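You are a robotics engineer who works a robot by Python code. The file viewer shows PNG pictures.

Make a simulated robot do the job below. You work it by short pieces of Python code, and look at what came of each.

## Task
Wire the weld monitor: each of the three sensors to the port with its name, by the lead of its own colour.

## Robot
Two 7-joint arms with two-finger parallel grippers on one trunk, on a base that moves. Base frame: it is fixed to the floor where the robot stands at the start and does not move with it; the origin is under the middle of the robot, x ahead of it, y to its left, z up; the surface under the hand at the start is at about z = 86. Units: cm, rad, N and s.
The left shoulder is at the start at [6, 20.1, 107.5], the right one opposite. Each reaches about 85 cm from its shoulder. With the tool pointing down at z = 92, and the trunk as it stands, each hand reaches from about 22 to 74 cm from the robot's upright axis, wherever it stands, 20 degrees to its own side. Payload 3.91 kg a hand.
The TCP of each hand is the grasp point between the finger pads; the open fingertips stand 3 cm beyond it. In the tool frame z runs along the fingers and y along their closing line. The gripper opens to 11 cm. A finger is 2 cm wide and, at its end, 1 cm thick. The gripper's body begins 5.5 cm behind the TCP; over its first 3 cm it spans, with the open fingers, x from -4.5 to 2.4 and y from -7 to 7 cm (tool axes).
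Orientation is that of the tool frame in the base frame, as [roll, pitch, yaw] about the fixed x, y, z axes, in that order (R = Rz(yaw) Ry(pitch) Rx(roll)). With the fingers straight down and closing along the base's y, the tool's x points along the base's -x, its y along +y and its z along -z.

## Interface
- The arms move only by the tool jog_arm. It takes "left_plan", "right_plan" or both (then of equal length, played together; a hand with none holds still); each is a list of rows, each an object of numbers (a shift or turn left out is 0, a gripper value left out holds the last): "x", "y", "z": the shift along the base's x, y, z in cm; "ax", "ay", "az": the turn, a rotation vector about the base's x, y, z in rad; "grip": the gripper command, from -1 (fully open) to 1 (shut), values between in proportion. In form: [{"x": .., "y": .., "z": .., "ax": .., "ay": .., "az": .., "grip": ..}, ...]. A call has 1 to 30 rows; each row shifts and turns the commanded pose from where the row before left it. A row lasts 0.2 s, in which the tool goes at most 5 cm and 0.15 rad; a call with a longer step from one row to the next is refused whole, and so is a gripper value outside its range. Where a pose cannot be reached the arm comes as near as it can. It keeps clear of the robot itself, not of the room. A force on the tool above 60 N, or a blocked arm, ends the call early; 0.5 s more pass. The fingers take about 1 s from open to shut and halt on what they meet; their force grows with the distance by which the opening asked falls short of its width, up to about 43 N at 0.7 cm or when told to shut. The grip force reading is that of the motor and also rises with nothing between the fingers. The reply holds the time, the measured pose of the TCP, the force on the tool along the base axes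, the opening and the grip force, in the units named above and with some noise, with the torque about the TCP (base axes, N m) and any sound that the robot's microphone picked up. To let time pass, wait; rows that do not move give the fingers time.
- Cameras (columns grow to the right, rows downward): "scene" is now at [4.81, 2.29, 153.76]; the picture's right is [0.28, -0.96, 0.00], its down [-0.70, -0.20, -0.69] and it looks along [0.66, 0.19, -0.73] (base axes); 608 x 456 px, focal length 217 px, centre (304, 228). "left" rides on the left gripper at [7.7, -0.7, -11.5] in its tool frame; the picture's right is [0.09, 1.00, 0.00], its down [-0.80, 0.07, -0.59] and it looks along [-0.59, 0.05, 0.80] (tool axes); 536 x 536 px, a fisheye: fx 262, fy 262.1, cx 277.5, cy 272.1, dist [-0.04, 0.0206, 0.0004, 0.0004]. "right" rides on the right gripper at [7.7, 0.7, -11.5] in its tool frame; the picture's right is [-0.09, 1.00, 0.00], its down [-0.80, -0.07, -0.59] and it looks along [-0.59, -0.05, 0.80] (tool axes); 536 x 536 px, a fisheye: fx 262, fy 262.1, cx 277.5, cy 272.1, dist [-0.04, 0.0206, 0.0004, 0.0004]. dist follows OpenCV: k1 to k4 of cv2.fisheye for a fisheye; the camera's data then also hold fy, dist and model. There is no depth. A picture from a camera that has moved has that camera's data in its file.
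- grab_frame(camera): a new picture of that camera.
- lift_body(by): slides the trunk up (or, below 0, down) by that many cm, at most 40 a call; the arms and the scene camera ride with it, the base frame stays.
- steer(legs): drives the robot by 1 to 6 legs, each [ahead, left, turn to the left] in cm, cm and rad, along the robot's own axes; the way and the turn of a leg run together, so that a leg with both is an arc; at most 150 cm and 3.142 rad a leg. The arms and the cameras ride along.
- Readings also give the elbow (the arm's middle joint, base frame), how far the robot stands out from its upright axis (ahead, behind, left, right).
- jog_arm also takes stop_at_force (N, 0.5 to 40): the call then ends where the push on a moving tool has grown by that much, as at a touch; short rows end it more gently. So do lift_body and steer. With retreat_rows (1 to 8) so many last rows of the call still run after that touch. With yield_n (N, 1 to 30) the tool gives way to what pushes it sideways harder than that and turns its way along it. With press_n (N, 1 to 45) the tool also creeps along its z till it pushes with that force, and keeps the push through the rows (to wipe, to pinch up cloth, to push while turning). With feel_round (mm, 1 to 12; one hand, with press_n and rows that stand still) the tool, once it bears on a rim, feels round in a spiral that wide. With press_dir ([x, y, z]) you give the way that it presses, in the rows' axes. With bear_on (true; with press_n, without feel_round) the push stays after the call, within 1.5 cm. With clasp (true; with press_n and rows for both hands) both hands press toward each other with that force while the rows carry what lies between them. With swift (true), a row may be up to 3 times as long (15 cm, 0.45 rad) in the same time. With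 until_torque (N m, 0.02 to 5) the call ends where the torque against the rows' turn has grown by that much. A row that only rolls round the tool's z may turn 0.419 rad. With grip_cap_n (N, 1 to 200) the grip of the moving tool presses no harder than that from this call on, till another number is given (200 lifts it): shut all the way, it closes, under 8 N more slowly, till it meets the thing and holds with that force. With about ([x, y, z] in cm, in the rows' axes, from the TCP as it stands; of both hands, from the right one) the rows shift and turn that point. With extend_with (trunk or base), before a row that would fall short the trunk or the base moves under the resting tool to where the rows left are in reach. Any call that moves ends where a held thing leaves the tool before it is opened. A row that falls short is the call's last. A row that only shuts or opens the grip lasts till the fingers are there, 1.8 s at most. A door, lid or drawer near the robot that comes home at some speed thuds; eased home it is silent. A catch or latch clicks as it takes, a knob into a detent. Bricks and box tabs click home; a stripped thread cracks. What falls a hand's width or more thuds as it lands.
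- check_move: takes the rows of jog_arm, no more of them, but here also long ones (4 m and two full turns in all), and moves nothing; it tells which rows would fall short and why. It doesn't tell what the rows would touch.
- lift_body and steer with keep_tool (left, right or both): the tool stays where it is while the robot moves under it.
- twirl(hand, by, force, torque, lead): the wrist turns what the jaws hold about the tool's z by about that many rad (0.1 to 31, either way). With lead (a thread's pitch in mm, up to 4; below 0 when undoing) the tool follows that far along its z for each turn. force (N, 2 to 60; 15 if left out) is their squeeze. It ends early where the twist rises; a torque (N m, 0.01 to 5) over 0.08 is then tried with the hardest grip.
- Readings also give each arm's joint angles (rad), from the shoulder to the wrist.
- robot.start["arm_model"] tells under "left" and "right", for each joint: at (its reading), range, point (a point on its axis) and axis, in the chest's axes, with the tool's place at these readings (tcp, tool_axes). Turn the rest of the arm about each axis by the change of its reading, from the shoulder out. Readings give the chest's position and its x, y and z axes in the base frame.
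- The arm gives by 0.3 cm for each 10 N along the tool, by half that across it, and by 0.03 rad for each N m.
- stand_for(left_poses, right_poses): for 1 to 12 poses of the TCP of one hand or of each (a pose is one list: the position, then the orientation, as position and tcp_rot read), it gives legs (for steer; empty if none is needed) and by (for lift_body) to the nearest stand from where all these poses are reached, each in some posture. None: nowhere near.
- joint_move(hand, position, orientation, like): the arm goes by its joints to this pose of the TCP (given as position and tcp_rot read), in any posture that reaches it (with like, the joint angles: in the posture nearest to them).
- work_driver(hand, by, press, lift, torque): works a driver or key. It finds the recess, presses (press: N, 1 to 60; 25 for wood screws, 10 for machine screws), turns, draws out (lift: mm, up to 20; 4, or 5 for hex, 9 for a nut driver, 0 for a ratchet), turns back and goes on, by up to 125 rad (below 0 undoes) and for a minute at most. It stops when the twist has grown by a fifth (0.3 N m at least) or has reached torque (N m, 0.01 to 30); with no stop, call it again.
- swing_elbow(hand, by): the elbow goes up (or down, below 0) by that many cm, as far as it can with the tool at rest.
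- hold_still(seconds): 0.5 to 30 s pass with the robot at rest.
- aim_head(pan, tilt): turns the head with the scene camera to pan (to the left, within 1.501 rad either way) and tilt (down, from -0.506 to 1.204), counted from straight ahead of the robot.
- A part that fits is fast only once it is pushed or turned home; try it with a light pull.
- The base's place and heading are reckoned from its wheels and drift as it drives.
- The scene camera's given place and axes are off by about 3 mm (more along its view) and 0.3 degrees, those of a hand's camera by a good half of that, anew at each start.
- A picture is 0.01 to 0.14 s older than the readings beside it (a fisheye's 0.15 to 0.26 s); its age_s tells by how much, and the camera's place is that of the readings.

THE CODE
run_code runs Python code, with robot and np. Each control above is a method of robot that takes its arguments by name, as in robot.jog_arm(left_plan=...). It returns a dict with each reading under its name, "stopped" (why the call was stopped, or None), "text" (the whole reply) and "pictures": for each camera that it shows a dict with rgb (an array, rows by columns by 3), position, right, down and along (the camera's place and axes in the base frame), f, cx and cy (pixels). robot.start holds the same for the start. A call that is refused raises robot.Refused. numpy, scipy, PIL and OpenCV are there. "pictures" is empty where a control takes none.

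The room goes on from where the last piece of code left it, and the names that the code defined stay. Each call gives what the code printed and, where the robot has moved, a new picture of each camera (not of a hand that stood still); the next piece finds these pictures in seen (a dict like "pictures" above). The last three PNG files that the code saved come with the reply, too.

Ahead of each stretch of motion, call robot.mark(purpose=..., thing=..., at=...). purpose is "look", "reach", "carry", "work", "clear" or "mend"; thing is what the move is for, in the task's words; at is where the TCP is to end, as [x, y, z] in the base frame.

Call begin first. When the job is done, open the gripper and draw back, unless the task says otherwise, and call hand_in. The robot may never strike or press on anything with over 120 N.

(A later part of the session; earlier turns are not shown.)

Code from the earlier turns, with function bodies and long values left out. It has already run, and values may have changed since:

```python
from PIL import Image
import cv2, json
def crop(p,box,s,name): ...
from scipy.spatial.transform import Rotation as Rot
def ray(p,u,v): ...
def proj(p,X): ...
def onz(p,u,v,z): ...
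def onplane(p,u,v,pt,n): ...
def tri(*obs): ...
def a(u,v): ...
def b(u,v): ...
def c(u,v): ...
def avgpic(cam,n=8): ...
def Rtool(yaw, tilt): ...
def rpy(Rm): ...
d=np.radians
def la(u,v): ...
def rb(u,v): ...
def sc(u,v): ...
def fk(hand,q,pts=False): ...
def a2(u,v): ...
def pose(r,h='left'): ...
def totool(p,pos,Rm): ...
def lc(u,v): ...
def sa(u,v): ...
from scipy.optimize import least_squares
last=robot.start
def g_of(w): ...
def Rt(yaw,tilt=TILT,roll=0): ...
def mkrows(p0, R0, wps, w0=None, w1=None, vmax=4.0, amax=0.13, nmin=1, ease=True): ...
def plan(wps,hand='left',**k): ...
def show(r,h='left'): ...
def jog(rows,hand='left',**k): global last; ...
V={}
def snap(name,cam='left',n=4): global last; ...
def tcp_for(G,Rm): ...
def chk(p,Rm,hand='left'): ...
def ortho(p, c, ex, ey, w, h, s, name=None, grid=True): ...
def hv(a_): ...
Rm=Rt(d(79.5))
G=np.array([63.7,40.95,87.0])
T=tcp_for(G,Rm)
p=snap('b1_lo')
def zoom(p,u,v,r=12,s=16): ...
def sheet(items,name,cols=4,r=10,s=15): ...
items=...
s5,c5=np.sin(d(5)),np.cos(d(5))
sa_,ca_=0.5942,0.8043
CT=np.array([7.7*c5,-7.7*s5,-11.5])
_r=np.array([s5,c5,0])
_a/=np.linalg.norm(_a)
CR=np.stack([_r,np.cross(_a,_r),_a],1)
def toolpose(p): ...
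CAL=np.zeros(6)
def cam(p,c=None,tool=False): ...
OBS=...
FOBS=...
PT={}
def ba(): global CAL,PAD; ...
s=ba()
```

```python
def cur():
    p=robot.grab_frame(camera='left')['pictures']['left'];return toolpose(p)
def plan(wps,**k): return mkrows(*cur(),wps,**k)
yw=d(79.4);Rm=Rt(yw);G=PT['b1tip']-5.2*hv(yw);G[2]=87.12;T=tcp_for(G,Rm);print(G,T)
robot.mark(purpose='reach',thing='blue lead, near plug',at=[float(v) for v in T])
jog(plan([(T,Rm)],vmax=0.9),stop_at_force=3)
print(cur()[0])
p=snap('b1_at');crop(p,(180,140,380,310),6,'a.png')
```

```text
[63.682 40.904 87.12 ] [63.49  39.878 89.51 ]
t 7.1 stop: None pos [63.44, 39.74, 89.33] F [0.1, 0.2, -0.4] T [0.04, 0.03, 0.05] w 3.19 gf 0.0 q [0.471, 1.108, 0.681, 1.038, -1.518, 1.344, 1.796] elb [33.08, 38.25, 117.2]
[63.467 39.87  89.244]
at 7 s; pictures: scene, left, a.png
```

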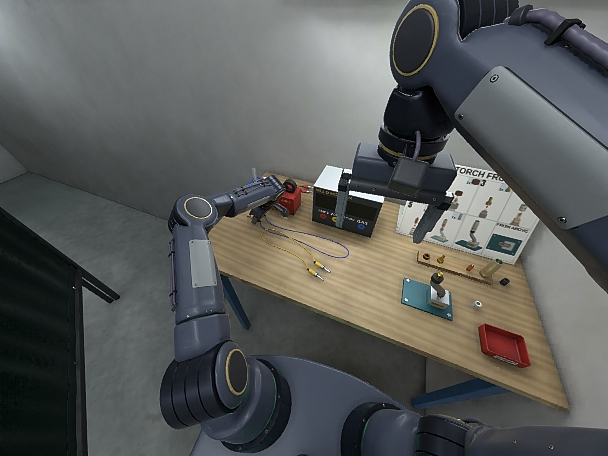

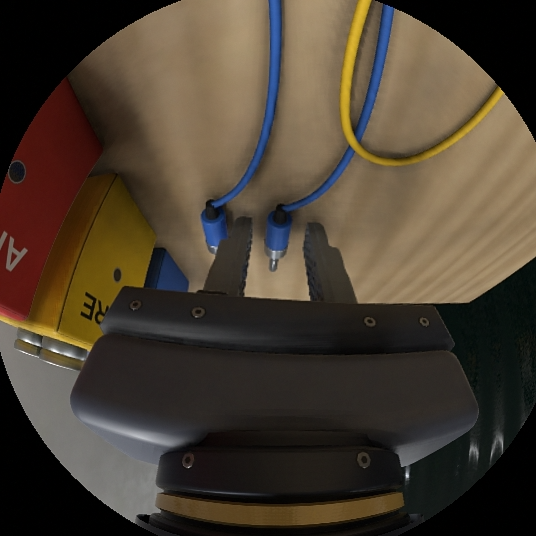

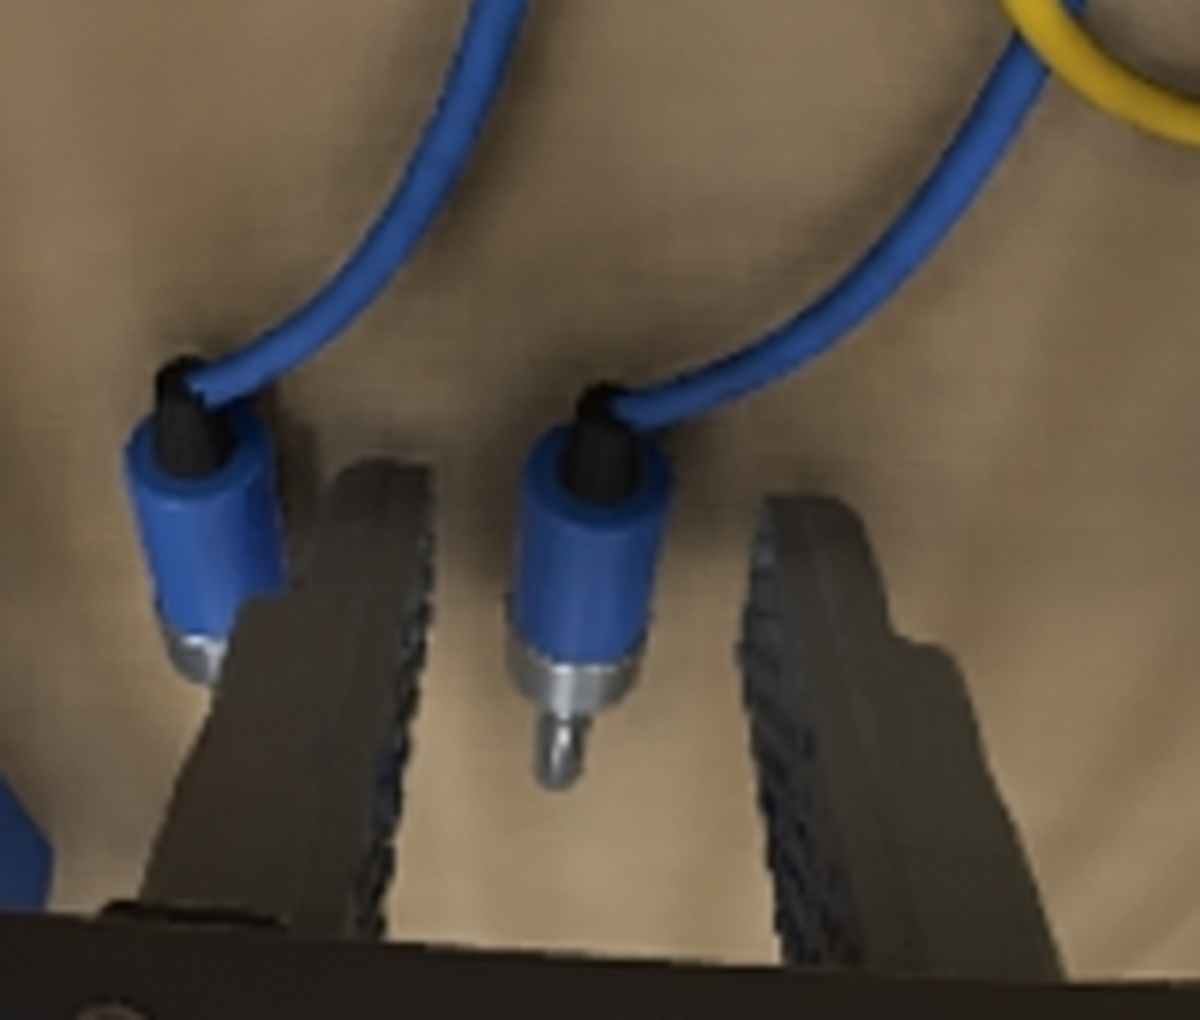

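```python
jog([{'grip':1.0}])
p=snap('b1_grip');crop(p,(180,140,380,310),6,'a.png');print(cur()[0])
sheet([('b1_at',272.3,271),('b1_at',117,274.5),('b1_at',16.5,171.5),('b1_grip',273,271),
('b1_hi',280,120),('b1_lo',281,166),('b1_at',280.5,204),('b1_grip',281,204)],'b.png')
```

```text
t 7.8 stop: None pos [63.53, 39.74, 89.33] F [-0.5, -0.6, 0.2] T [-0.01, 0.02, 0.02] w 1.31 gf 43.2 q [0.471, 1.108, 0.682, 1.035, -1.517, 1.346, 1.792] elb [32.99, 38.03, 116.76]
[63.601 39.785 89.31 ]
at 8 s; pictures: scene, left, a.png, b.png
```

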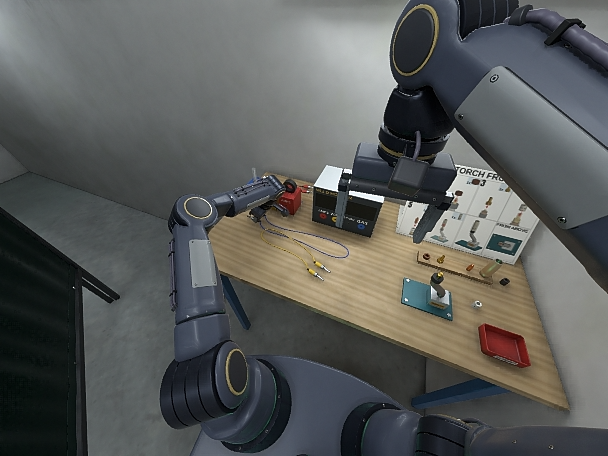

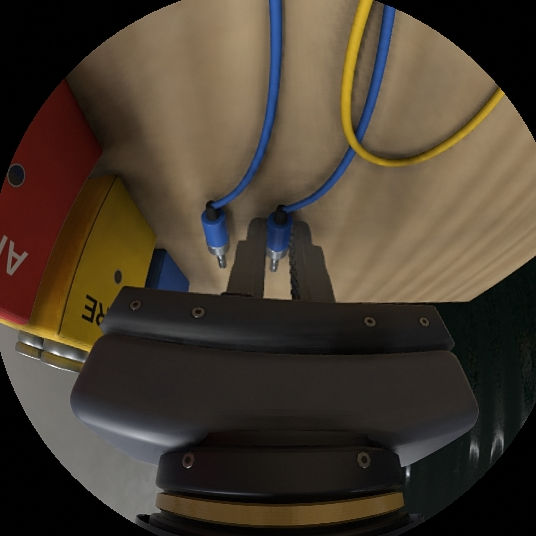

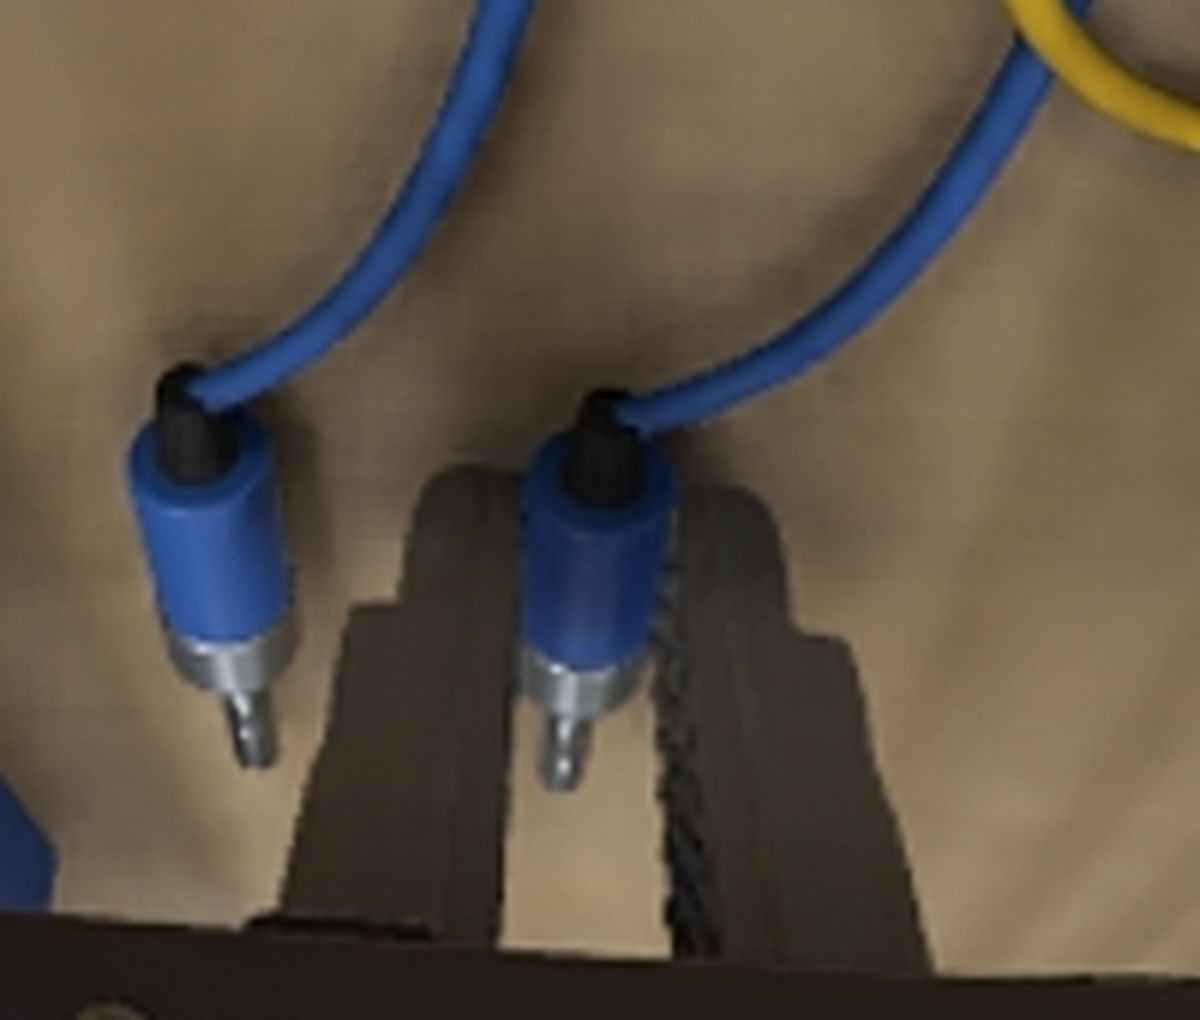

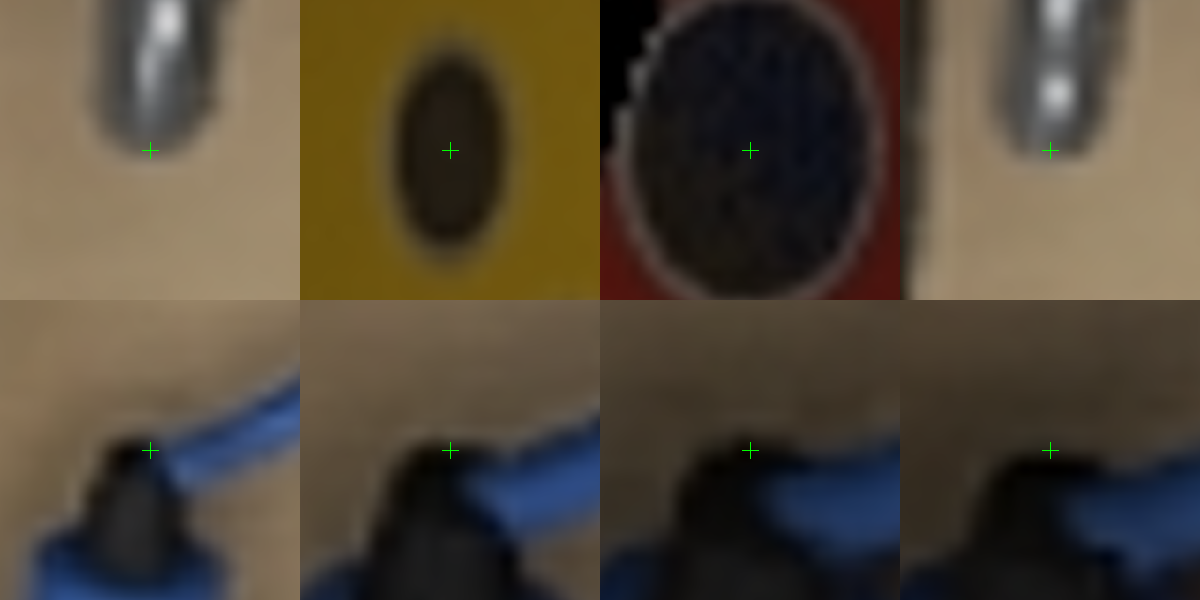

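```python
def vpose(p):
    t,Rm=toolpose(p)
    if 'tcp' in p: return (t+p['tcp'])/2,Rot.from_matrix([Rm,p['R']]).mean().as_matrix()
    return t,Rm
DV={}
def cam(p,c=None,tool=False,dv=None):
    if isinstance(p,str):
        if dv is None: dv=DV.get(p)
        p=V[p]
    c=CAL if c is None else c
    t,Rm=(np.zeros(3),np.eye(3)) if tool else vpose(p)
    if dv is not None and not tool: t=t+dv[:3];Rm=Rot.from_rotvec(dv[3:]).as_matrix()@Rm
    Rc=Rm@Rot.from_rotvec(c[3:]).as_matrix()@CR
    q=dict(p);q['position']=t+Rm@(CT+c[:3]);q['right'],q['down'],q['along']=Rc.T;q['t']=t;q['Rm']=Rm
    return q
def ba(only=None):
    global CAL,PAD
    names=sorted({o[1] for o in OBS});names=[n for n in names if sum(o[1]==n for o in OBS)>1]
    O=[o for o in OBS if o[1] in names];vs=sorted({o[0] for o in O});nv=len(vs)
    X0=[tri(*[(cam(o[0]),o[2],o[3]) for o in O if o[1]==n])[0] for n in names];o0=9+6*nv
    base={k:vpose(V[k]) for k in vs}
    def res(x):
        c=x[:6];D=x[9:o0].reshape(nv,6)
        r=[c[:3]/0.15,c[3:]/0.003,[(x[6]-0.95)/0.1,(x[7]-2.95)/0.1,x[8]/0.03],(D/np.array([.055]*3+[.0018]*3)).ravel()]
        RC=Rot.from_rotvec(c[3:]).as_matrix()@CR;RD=Rot.from_rotvec(D[:,3:]).as_matrix();cs={}
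        for i,k in enumerate(vs):
            Rm=RD[i]@base[k][1];q=dict(V[k]);q['position']=base[k][0]+D[i,:3]+Rm@(CT+c[:3]);q['right'],q['down'],q['along']=(Rm@RC).T;cs[k]=q
        for k,n,u,v in O:
            i=names.index(n);r.append((proj(cs[k],x[o0+3*i:o0+3+3*i])-[u,v])/0.4)
        ct=cam('start',c,True)
        for k,sx,y,u,v in FOBS: r.append((proj(ct,[sx*x[6],y+np.sign(y)*x[8],x[7]])-[u,v])/0.5)
        return np.concatenate(r)
    s=least_squares(res,np.r_[CAL,0.95,2.95,0,np.zeros(6*nv),np.ravel(X0)],method='lm');CAL=s.x[:6];PAD=s.x[6:9]
    sd=np.sqrt(np.diag(np.linalg.inv(s.jac.T@s.jac)))
    print('CAL',CAL[:3],CAL[3:]*1000,'sd',sd[:3],'pad',PAD,'cost %.1f'%(2*s.cost),'n',len(s.fun)-len(s.x),'max %.1f'%np.abs(s.fun).max())
    for i,k in enumerate(vs): DV[k]=s.x[9+6*i:15+6*i]
    for i,n in enumerate(names):
        PT[n]=s.x[o0+3*i:o0+3+3*i]
        if only is None or n in only: print(n,PT[n],sd[o0+3*i:o0+3+3*i])
    return s
OBS=[o for o in OBS if o[1]!='b1tip']+[('b1_hi','b1tip',274.3,165.2),('b1_lo','b1tip',273.7,228.7),('b1_at','b1tip',272.4,267.8),('start','b1tip',345.2,277.8),
('b1_hi','b1boot',279.3,121),('b1_lo','b1boot',280.8,168.3),('b1_at','b1boot',280.5,207),('start','b1boot',323.8,272.9),('b1_at','hY',116.9,274.6),('b1_at','hR',16.4,171.6)]
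s=ba()
print(np.linalg.norm(PT['b1tip']-PT['b1boot']))
c_=cam('b1_at');print(c_['t']);print('tip in tool',c_['Rm'].T@(PT['b1tip']-c_['t']),'boot',c_['Rm'].T@(PT['b1boot']-c_['t']))
```

```text
CAL [-0.098 -0.025  0.043] [-0.95   0.605  0.891] sd [0.047 0.037 0.094] pad [0.947 2.924 0.055] cost 22.8 n 29 max 1.8
b1boot [63.332 39.067 86.407] [0.045 0.131 0.15 ]
b1tip [64.572 45.643 86.847] [0.049 0.154 0.132]
hB [73.517 47.176 90.657] [0.123 0.216 0.154]
hR [71.762 30.054 90.644] [0.092 0.081 0.113]
hY [72.615 38.577 90.672] [0.091 0.115 0.112]
6.7066232769893
[63.447 39.887 89.26 ]
tip in tool [-4.046 -0.06   4.883] boot [ 2.07  -0.047  2.131]
at 8 s; pictures: none, as the robot has not moved
```

```python
def cur():
    p=robot.grab_frame(camera='left')['pictures']['left'];t,Rm=toolpose(p);t2,R2=pose(last)
    return (t+t2)/2,Rot.from_matrix([Rm,R2]).mean().as_matrix()
YI=d(-6);DI=hv(YI);LI=hv(YI+np.pi/2);RI=Rt(YI)
TIP=np.array([-4.05,-0.01,4.88])   # centre of the pin's rounded end, tool frame
def pre(hole,gap,Rm=None):
    Rm=RI if Rm is None else Rm
    return hole-(gap+0.3)*DI-Rm@TIP
t0,R0=cur();T=pre(PT['hB'],1.5);print(T)
robot.mark(purpose='carry',thing='blue lead plug to the GAS sensor',at=[float(v) for v in T])
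jog(plan([(t0+[0,0.3,3.0],Rt(d(72))),(np.array([63.6,44.5,94.3]),Rt(d(35))),(T,RI)],vmax=3))
p=snap('b1_pre');crop(p,(180,140,380,310),6,'a.png')
print(proj(cam('b1_pre'),PT['hB']))
```

```text
[65.893 47.987 93.064]
t 10.8 stop: None pos [65.81, 48.01, 93.14] F [0.0, 0.5, 0.0] T [-0.01, 0.0, 0.0] w 1.31 gf 43.1 q [0.892, 1.112, 1.126, 0.942, -1.203, 1.018, -0.185] elb [24.93, 47.44, 113.51]
[271.966 277.754]
at 11 s; pictures: scene, left, a.png
```

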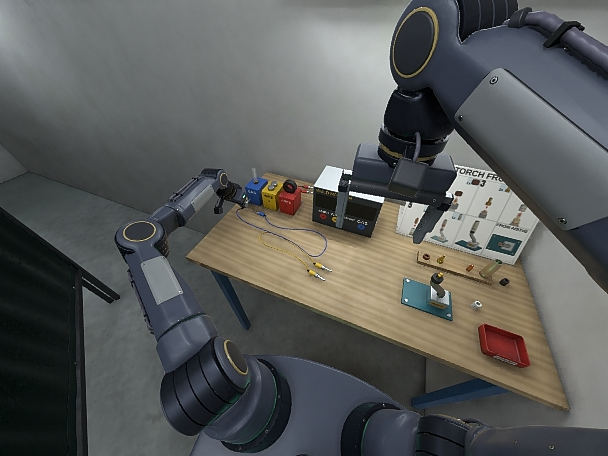

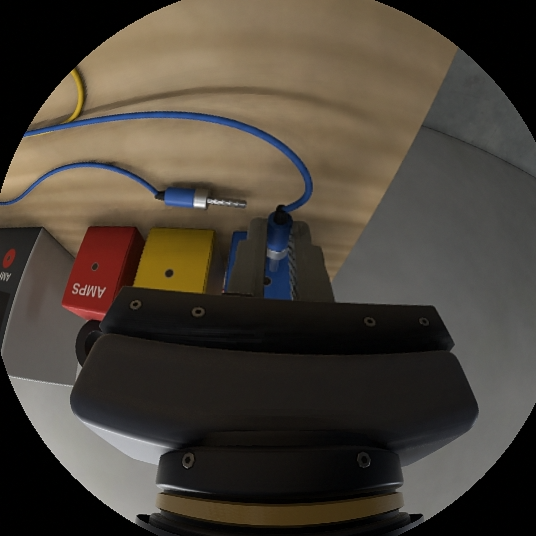

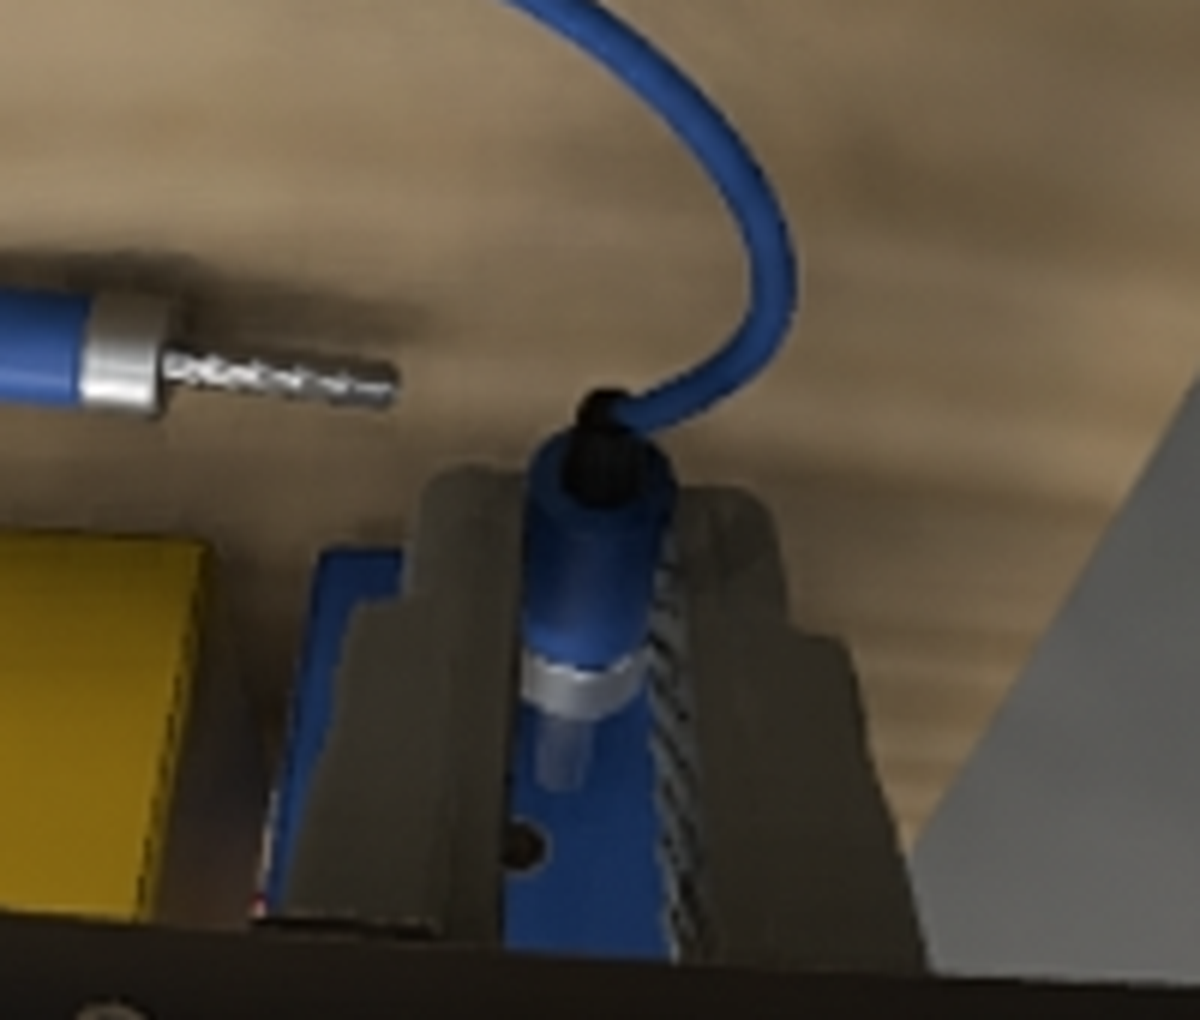

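```python
sheet([('b1_pre',266.3,280.3),('b1_pre',169,272.5),('b1_pre',94.5,267),('b1_pre',273,268),
('b1_pre',245.8,204.2),('b1_grip',222.3,264.5),('b1_lo',228.5,227.5),('b1_hi',243.7,163.5),
('b1_pre',9,257.5),('b1_grip',117.5,276),('b1_grip',16.5,174.5),('b1_grip',273,268)],'b.png')
```

```text
at 11 s; pictures: b.png
```

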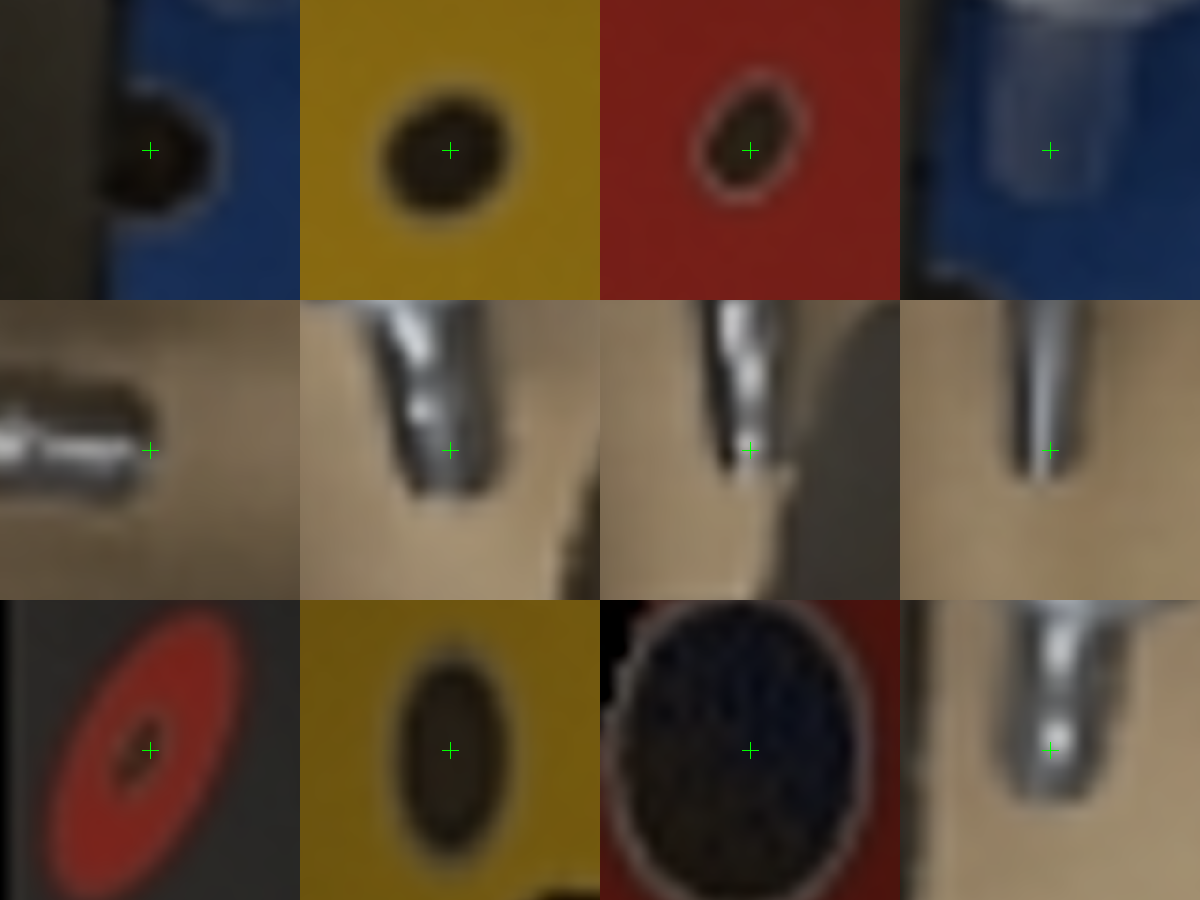

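```python
OBS=[o for o in OBS if o[1] not in('b1tip','b1boot')]+[('b1_hi','b1tip',274.3,166.0),('b1_lo','b1tip',273.7,229.4),('b1_at','b1tip',272.4,268.3),('start','b1tip',346.0,278),
('b1_pre','hB',266.2,280.6),('b1_pre','hY',168.7,272.8),('b1_pre','hR',94.5,266.2),('b1_grip','hY',117.7,276.6),('b1_grip','hR',15.9,174.8),
('b1_grip','b2tip',222.4,264.6),('b1_lo','b2tip',228.5,227.2),('b1_hi','b2tip',243.4,164.2),('b1_pre','b2tip',245.7,204.4),
('b1_pre','pR',8.4,257.6),('start','pR',226.5,294.6)]
s=ba();print(s.fun[9+36:])
c_=cam('b1_at');print(c_['t']);print('tip in tool',c_['Rm'].T@(PT['b1tip']-c_['t']))
c_=cam('b1_pre');print(c_['t'],DV)
```

```text
CAL [-0.051  0.006 -0.064] [ 0.604 -0.125  2.298] sd [0.043 0.037 0.087] pad [0.952 2.878 0.07 ] cost 40.7 n 40 max 2.3
b1tip [64.609 45.637 86.993] [0.044 0.138 0.115]
b2tip [68.646 45.207 86.786] [0.045 0.054 0.073]
hB [73.372 46.754 90.948] [0.064 0.059 0.075]
hR [71.594 29.876 90.935] [0.062 0.064 0.081]
hY [72.478 38.292 90.943] [0.05  0.059 0.074]
pR [70.03  12.647 90.824] [0.128 0.178 0.135]
[ 0.75   0.224  0.553 -0.275  0.162 -0.868 -0.807 -0.497 -0.664 -0.111 -0.08   0.354  0.016  0.323 -0.165  0.545 -0.914 -0.364  0.615  0.998  0.209
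 -0.786 -0.169  0.861  0.218  0.159  0.205 -0.081  0.292 -0.29   0.22  -0.094  0.41  -0.245 -0.444  0.761  0.634 -0.453 -1.125  0.471 -0.211 -0.804
  0.044  0.084 -0.021 -0.192  0.619  0.45  -0.772 -1.23   0.56   0.389 -0.287  0.515  0.047 -0.185 -0.167  0.486]
[63.473 39.844 89.358]
tip in tool [-4.109 -0.064  4.854]
[65.823 48.03  92.984] {'b1_at': array([ 0.02 ,  0.039,  0.071, -0.002, -0.001,  0.001]), 'b1_hi': array([ 0.015, -0.012, -0.061, -0.001, -0.   , -0.001]), 'b1_lo': array([ 0.013, -0.106,  0.091,  0.   , -0.   , -0.   ]), 'start': array([ 0.015, -0.004,  0.01 ,  0.   , -0.001, -0.001]), 'b1_grip': array([-0.026,  0.052, -0.031,  0.001,  0.   , -0.   ]), 'b1_pre': array([-0.037,  0.031, -0.079,  0.001,  0.001,  0.   ])}
at 11 s; pictures: none, as the robot has not moved
```

```python
def tip_from(view,u,v,z):
    c_=cam(view);X=onz(c_,u,v,z);return c_['Rm'].T@(X-c_['t'])
TIP=tip_from('b1_grip',273,268.3,86.9);print(TIP)
def delta(view,hole):
    c_=cam(view);tp=c_['t']+c_['Rm']@TIP;e=hole-tp
    print('ahead %.2f left %.2f up %.2f'%(e@DI,e@LI,e[2]),'rot err',Rot.from_matrix(RI@c_['Rm'].T).as_rotvec());return e
e=delta('b1_pre',PT['hB'])
def row(v,**k): return dict(x=float(v[0]),y=float(v[1]),z=float(v[2]),**k)
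ax=e@DI;lat=e-ax*DI
robot.mark(purpose='work',thing='blue lead plug into the GAS sensor',at=[float(v) for v in cur()[0]+e+3*DI])
rows=[row(lat*0.6+DI*0.3),row(lat*0.4+DI*0.4)]+[row(DI*(ax+0.3)/8)]*8
t0=cur()[0]
jog(rows,stop_at_force=4)
print('advanced',(cur()[0]-t0)@DI-ax)
p=snap('b1_in1');crop(p,(230,220,330,305),12,'a.png')
```

```text
[-4.203 -0.018  4.949]
ahead 1.61 left -0.44 up 0.38 rot err [ 0.007 -0.003  0.   ]
t 13.7 stop: stopped in row 10 (left hand): the force on the tool changed by as much as was asked; the commanded pose now lies on the row's line, as far along as the tool got pos [68.2, 47.14, 93.49] F [0.9, -1.3, 1.4] T [-0.07, -0.08, -0.08] w 1.31 gf 43.9 q [0.81, 1.157, 1.14, 0.815, -1.223, 1.059, -0.216] elb [27.31, 45.61, 113.17]
advanced 0.8070863582312797
at 14 s; pictures: scene, left, a.png
```

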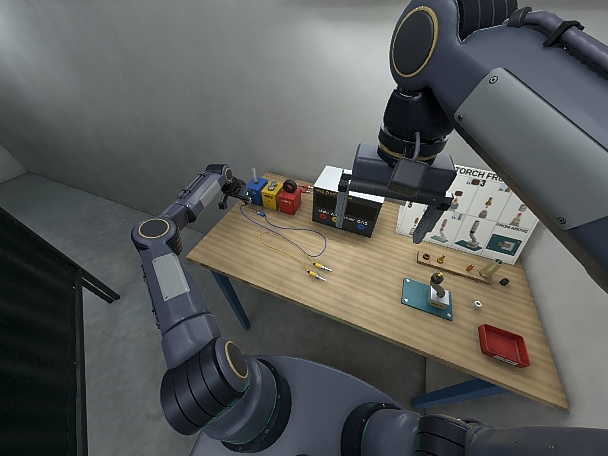

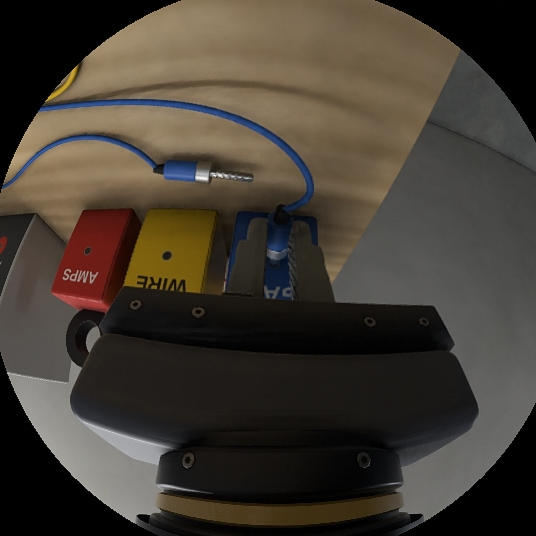

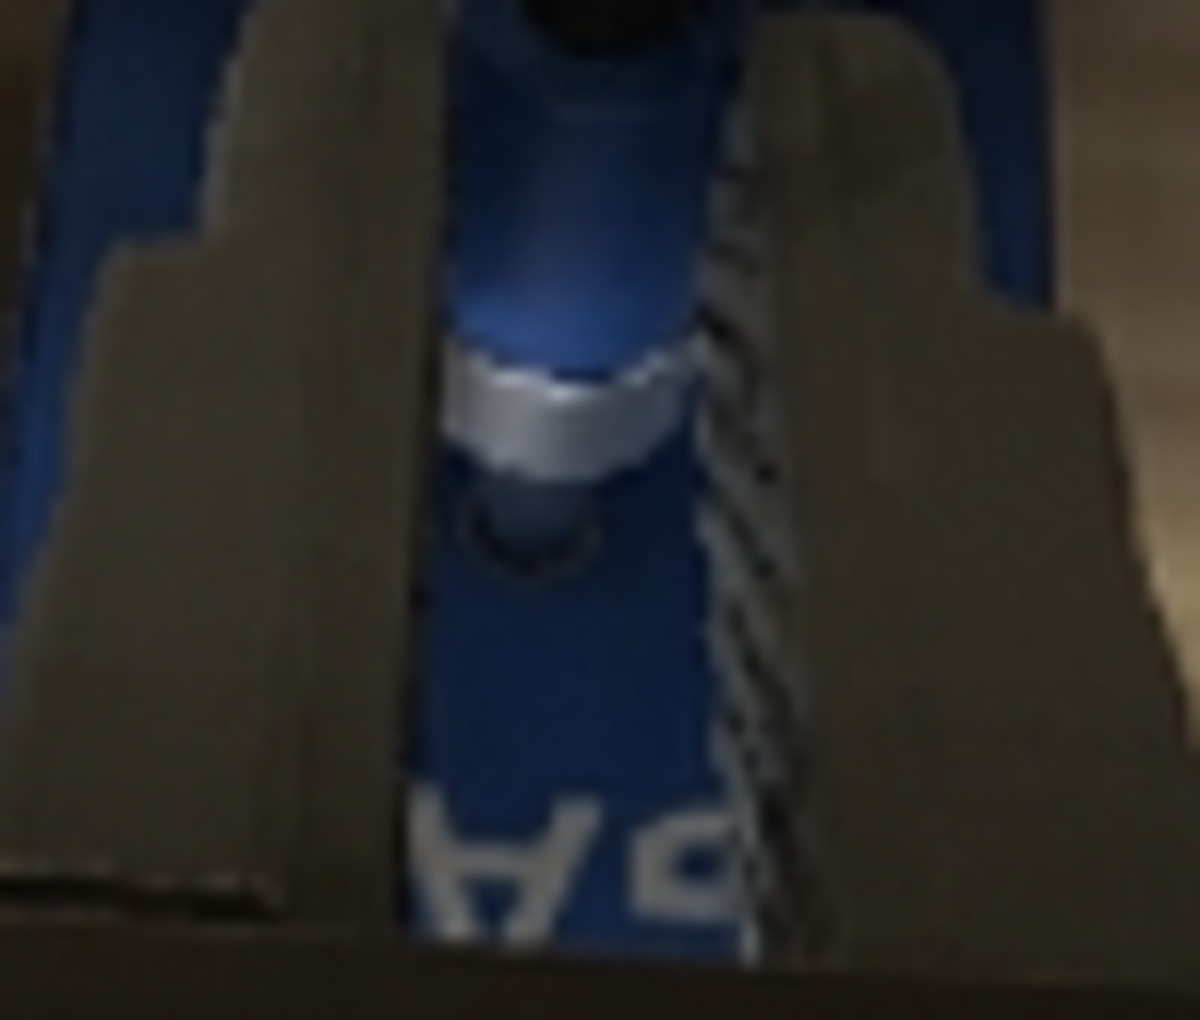

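```python
def depth(hole):
    t,Rm=cur();e=t+Rm@TIP-hole;print('depth %.2f left %.2f up %.2f'%(e@DI,e@LI,e[2]));return e@DI
jog([row(DI*0.3)]*4,stop_at_force=20);depth(PT['hB'])
p=snap('b1_in2');
n_=DI
A=ortho(cam('b1_pre'),PT['hB'],-LI,[0,0,-1],16,12,36);B=ortho(cam('b1_in2'),PT['hB'],-LI,[0,0,-1],16,12,36)
Image.fromarray(np.hstack([A,B])).save('a.png')
```

```text
t 15.2 stop: None pos [68.94, 47.21, 93.55] F [-10.5, -3.0, 2.0] T [-0.09, 0.21, -0.22] w 1.31 gf 43.0 q [0.761, 1.178, 1.133, 0.731, -1.215, 1.093, -0.253] elb [28.74, 44.83, 112.38]
depth 1.62 left -0.02 up 0.13
at 15 s; pictures: scene, left, a.png
```

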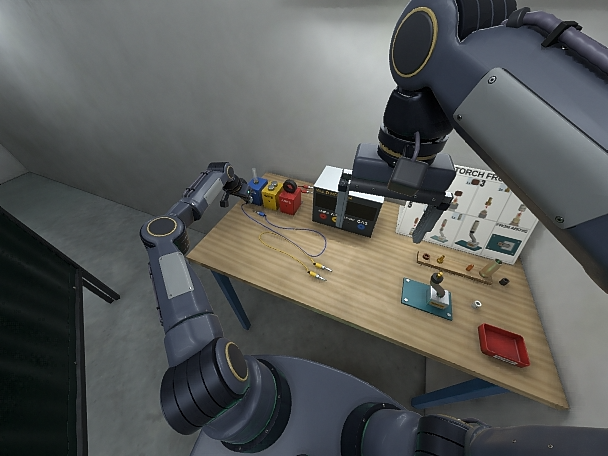

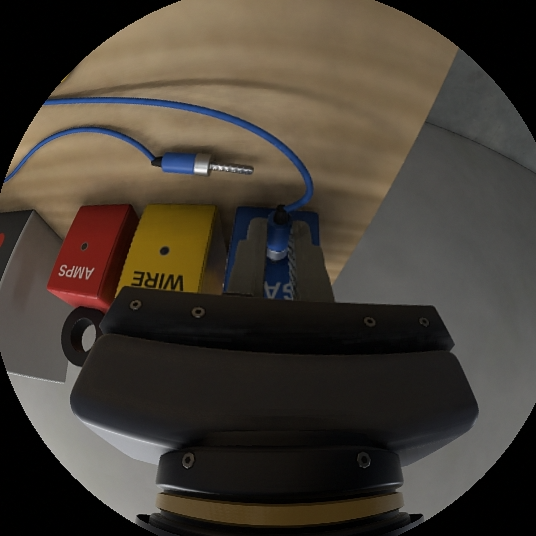

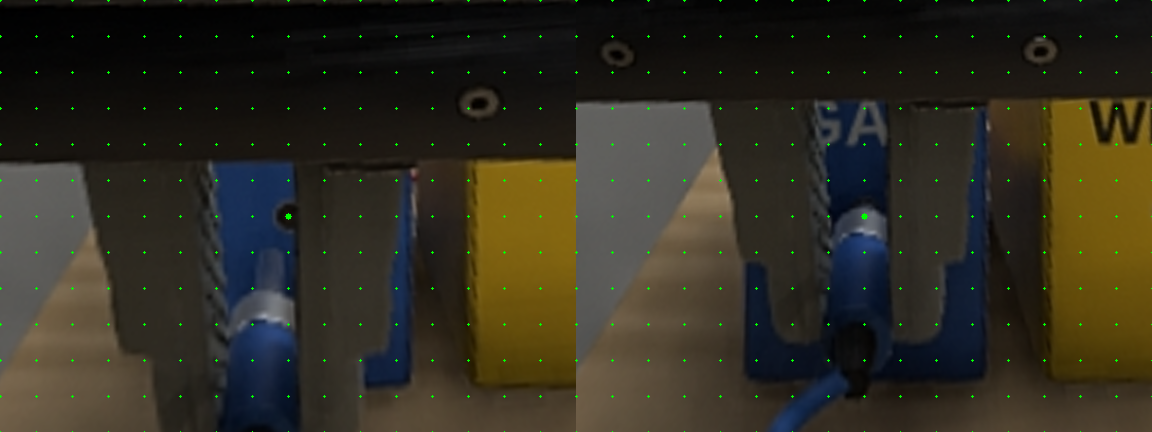

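```python
rows=[row(DI*0.3-LI*0.06+np.array([0,0,0.02]))]+[row(DI*0.3)]*6
jog(rows,stop_at_force=16);depth(PT['hB'])
p=snap('b1_in3')
B=ortho(cam('b1_in3'),PT['hB'],-LI,[0,0,-1],16,12,36)
Image.fromarray(np.hstack([A,B])).save('a.png');crop(p,(180,140,380,310),6,'b.png')
```

```text
t 17.4 stop: stopped in row 7 (left hand): the force on the tool changed by as much as was asked; the commanded pose now lies on the row's line, as far along as the tool got pos [70.15, 47.0, 93.66] F [-8.3, -1.4, 3.4] T [-0.05, 0.2, -0.08] w 1.31 gf 43.4 q [0.707, 1.201, 1.115, 0.637, -1.204, 1.117, -0.291] elb [30.28, 43.23, 112.27]
   heard snap
depth 2.73 left -0.06 up 0.13
at 18 s; pictures: scene, left, a.png, b.png
```

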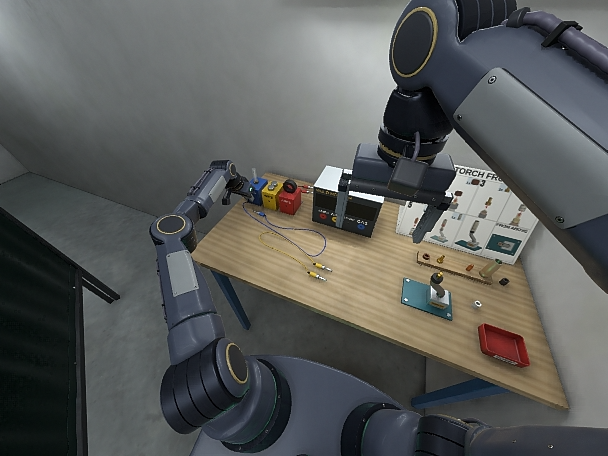

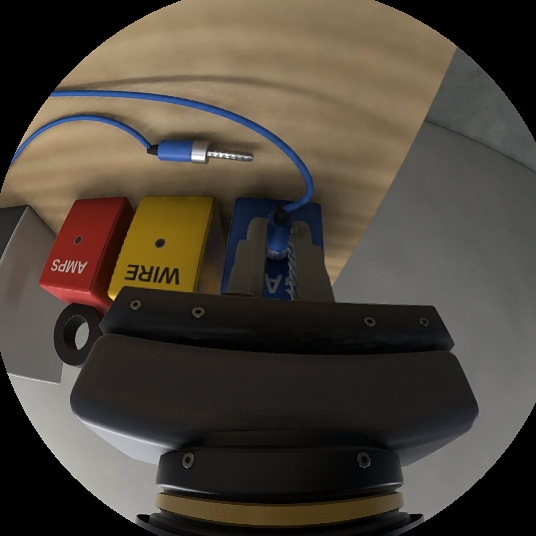

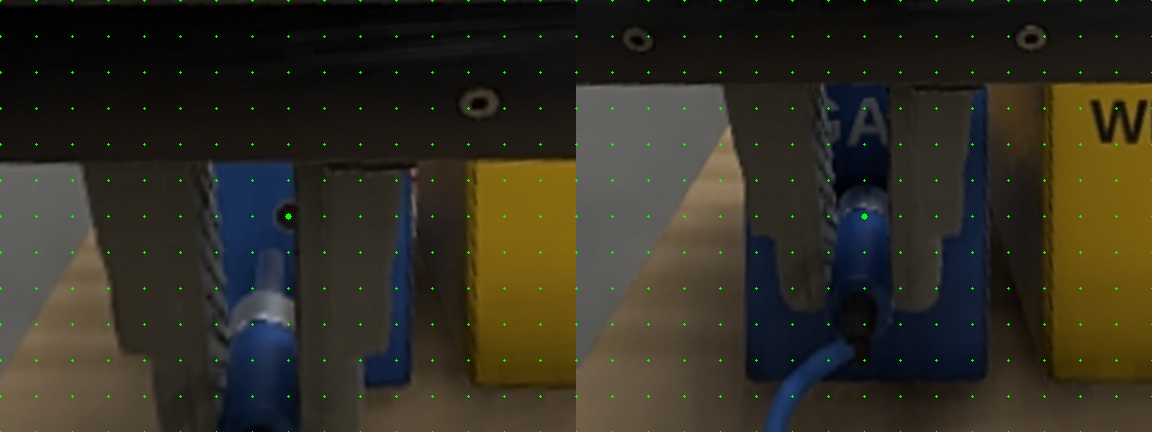

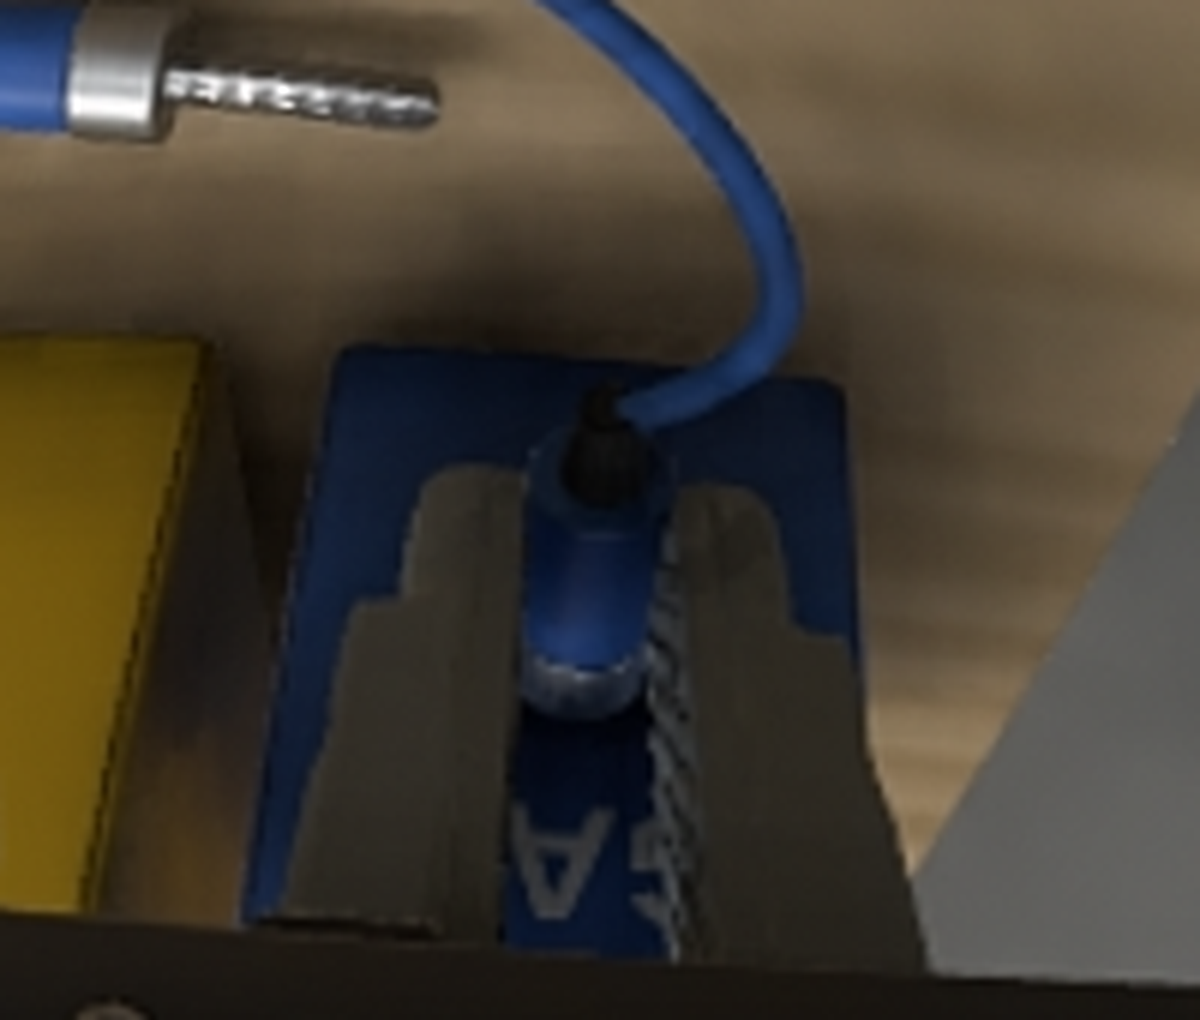

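```python
ortho(cam('b1_in3'),[68.2,42.5,86.85],hv(d(79)),hv(d(-11)),10,4,110,'a.png')
print(last['text'])
jog([row(-DI*0.11)]*3+[{},{},{}],stop_at_force=14);depth(PT['hB'])
```

```text
clock: 17.4
left_position: [70.15, 47.0, 93.66]
left_tcp_rot: [-3.135, 0.466, 3.033]
left_contact_force: [-8.3, -1.4, 3.4]
left_torque: [-0.05, 0.2, -0.08]
left_grip_width: 1.31
left_gripper_force: 43.4
left_joint angles: [0.707, 1.201, 1.115, 0.637, -1.204, 1.117, -0.291]
left_elbow: [30.28, 43.23, 112.27]
right_position: [30.75, -2.34, 130.63]
right_tcp_rot: [-3.141, 0.001, -3.141]
right_contact_force: [0.6, -0.5, 0.1]
right_torque: [-0.04, 0.0, -0.01]
right_grip_width: 11.01
right_gripper_force: 0.0
right_joint angles: [-1.33, 0.302, -0.592, 1.23, -0.094, 1.894, 0.719]
right_elbow: [8.3, -22.15, 141.28]
left joints allow a turn about the tool's z of: [2.618, -3.316]
trunk travel left (down, up): [-52.1, 6.9]
robot x, y, heading: [0.25, -0.04, 0.002]
stands out: [72.4, 28.7, 53.5, 29.6]
chest position: [0.07, 0.08, 107.65]
chest axes: [[1.0, -0.0007, -0.0007], [0.0006, 1.0, -0.0008], [0.0007, 0.0008, 1.0]]
head pan, tilt: [0.283, 0.813]
heard: snap
stopped in row 7 (left hand): the force on the tool changed by as much as was asked; the commanded pose now lies on the row's line, as far along as the tool got
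t 19.3 stop: None pos [70.1, 46.97, 93.63] F [2.5, 0.1, 1.1] T [0.02, 0.0, 0.1] w 1.31 gf 42.5 q [0.73, 1.189, 1.114, 0.688, -1.21, 1.084, -0.265] elb [29.81, 44.28, 112.38]
depth 2.79 left -0.14 up 0.20
at 19 s; pictures: scene, a.png
```

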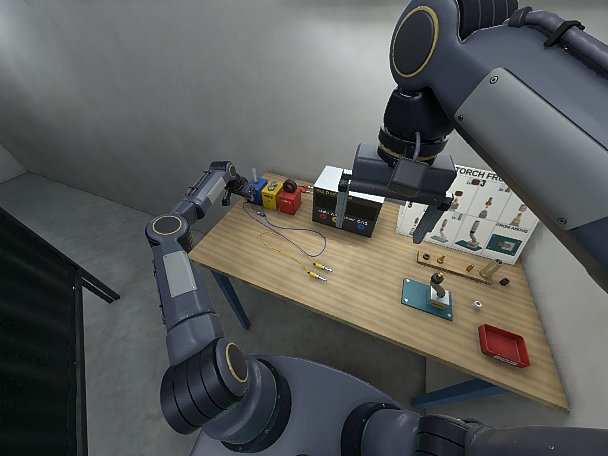

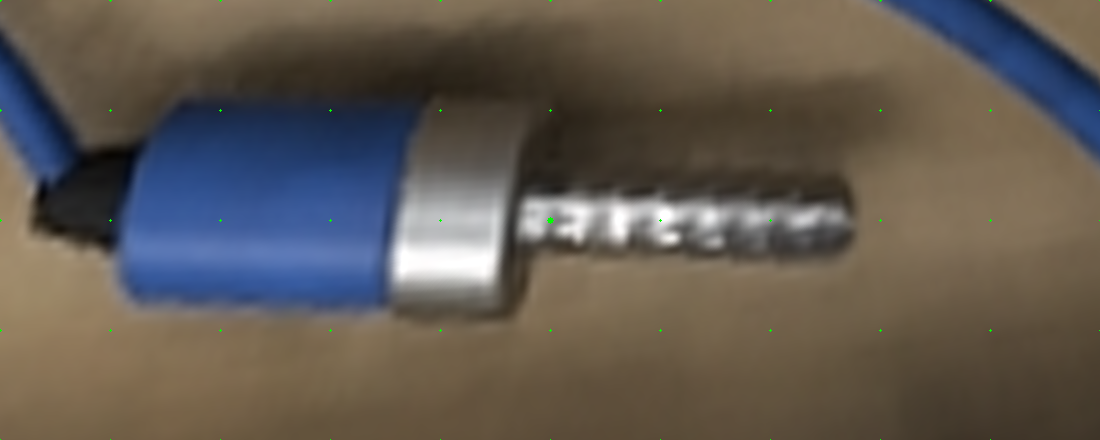

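```python
p=snap('b1_in4')
def bright(p,g=0.5):
    q=dict(p);q['rgb']=(255*(p['rgb']/255.)**g).astype(np.uint8);return q
for k in('b1_in1','b1_in2','b1_in3'): print(k,proj(cam(k),PT['hY']),proj(cam(k),PT['hR']),proj(cam(k),PT['hB']),proj(cam(k),PT['b2tip']))
sheet([(bright(V[k]),*proj(cam(k),PT[n])) for k in('b1_in1','b1_in2','b1_in4') for n in('hB','hY','hR','b2tip')],'a.png')
for z in (86.8,86.9,87.0):
    c_=cam('b1_grip');X=onz(c_,276,258.9,z+0.75);T_=onz(c_,273,268.3,z);print(z,(X-c_['t'])@hv(d(79.4)),(T_-c_['t'])@hv(d(79.4)))
for k in('b1_in3','b1_in4'): print((PT['hB']-cam(k)['t'])@DI,PT['hB'][2]-cam(k)['t'][2])
print(86.9-cam('b1_grip')['t'][2])
```

```text
b1_in1 [167.285 254.814] [ 87.825 249.937] [274.917 262.503] [253.087 177.359]
b1_in2 [164.02  249.045] [ 83.88  244.907] [274.649 256.599] [252.171 168.656]
b1_in3 [160.154 241.262] [ 78.019 238.473] [276.144 248.3  ] [252.597 156.162]
86.8 3.275601591364711 6.240114788588506
86.9 3.090721813521955 6.037899565363941
87.0 2.905842035679227 5.835684342139406
3.2517934415586196 -2.6580904553922124
3.2412119337137737 -2.6061035980342524
-2.3887120450126673
at 19 s; pictures: a.png
```

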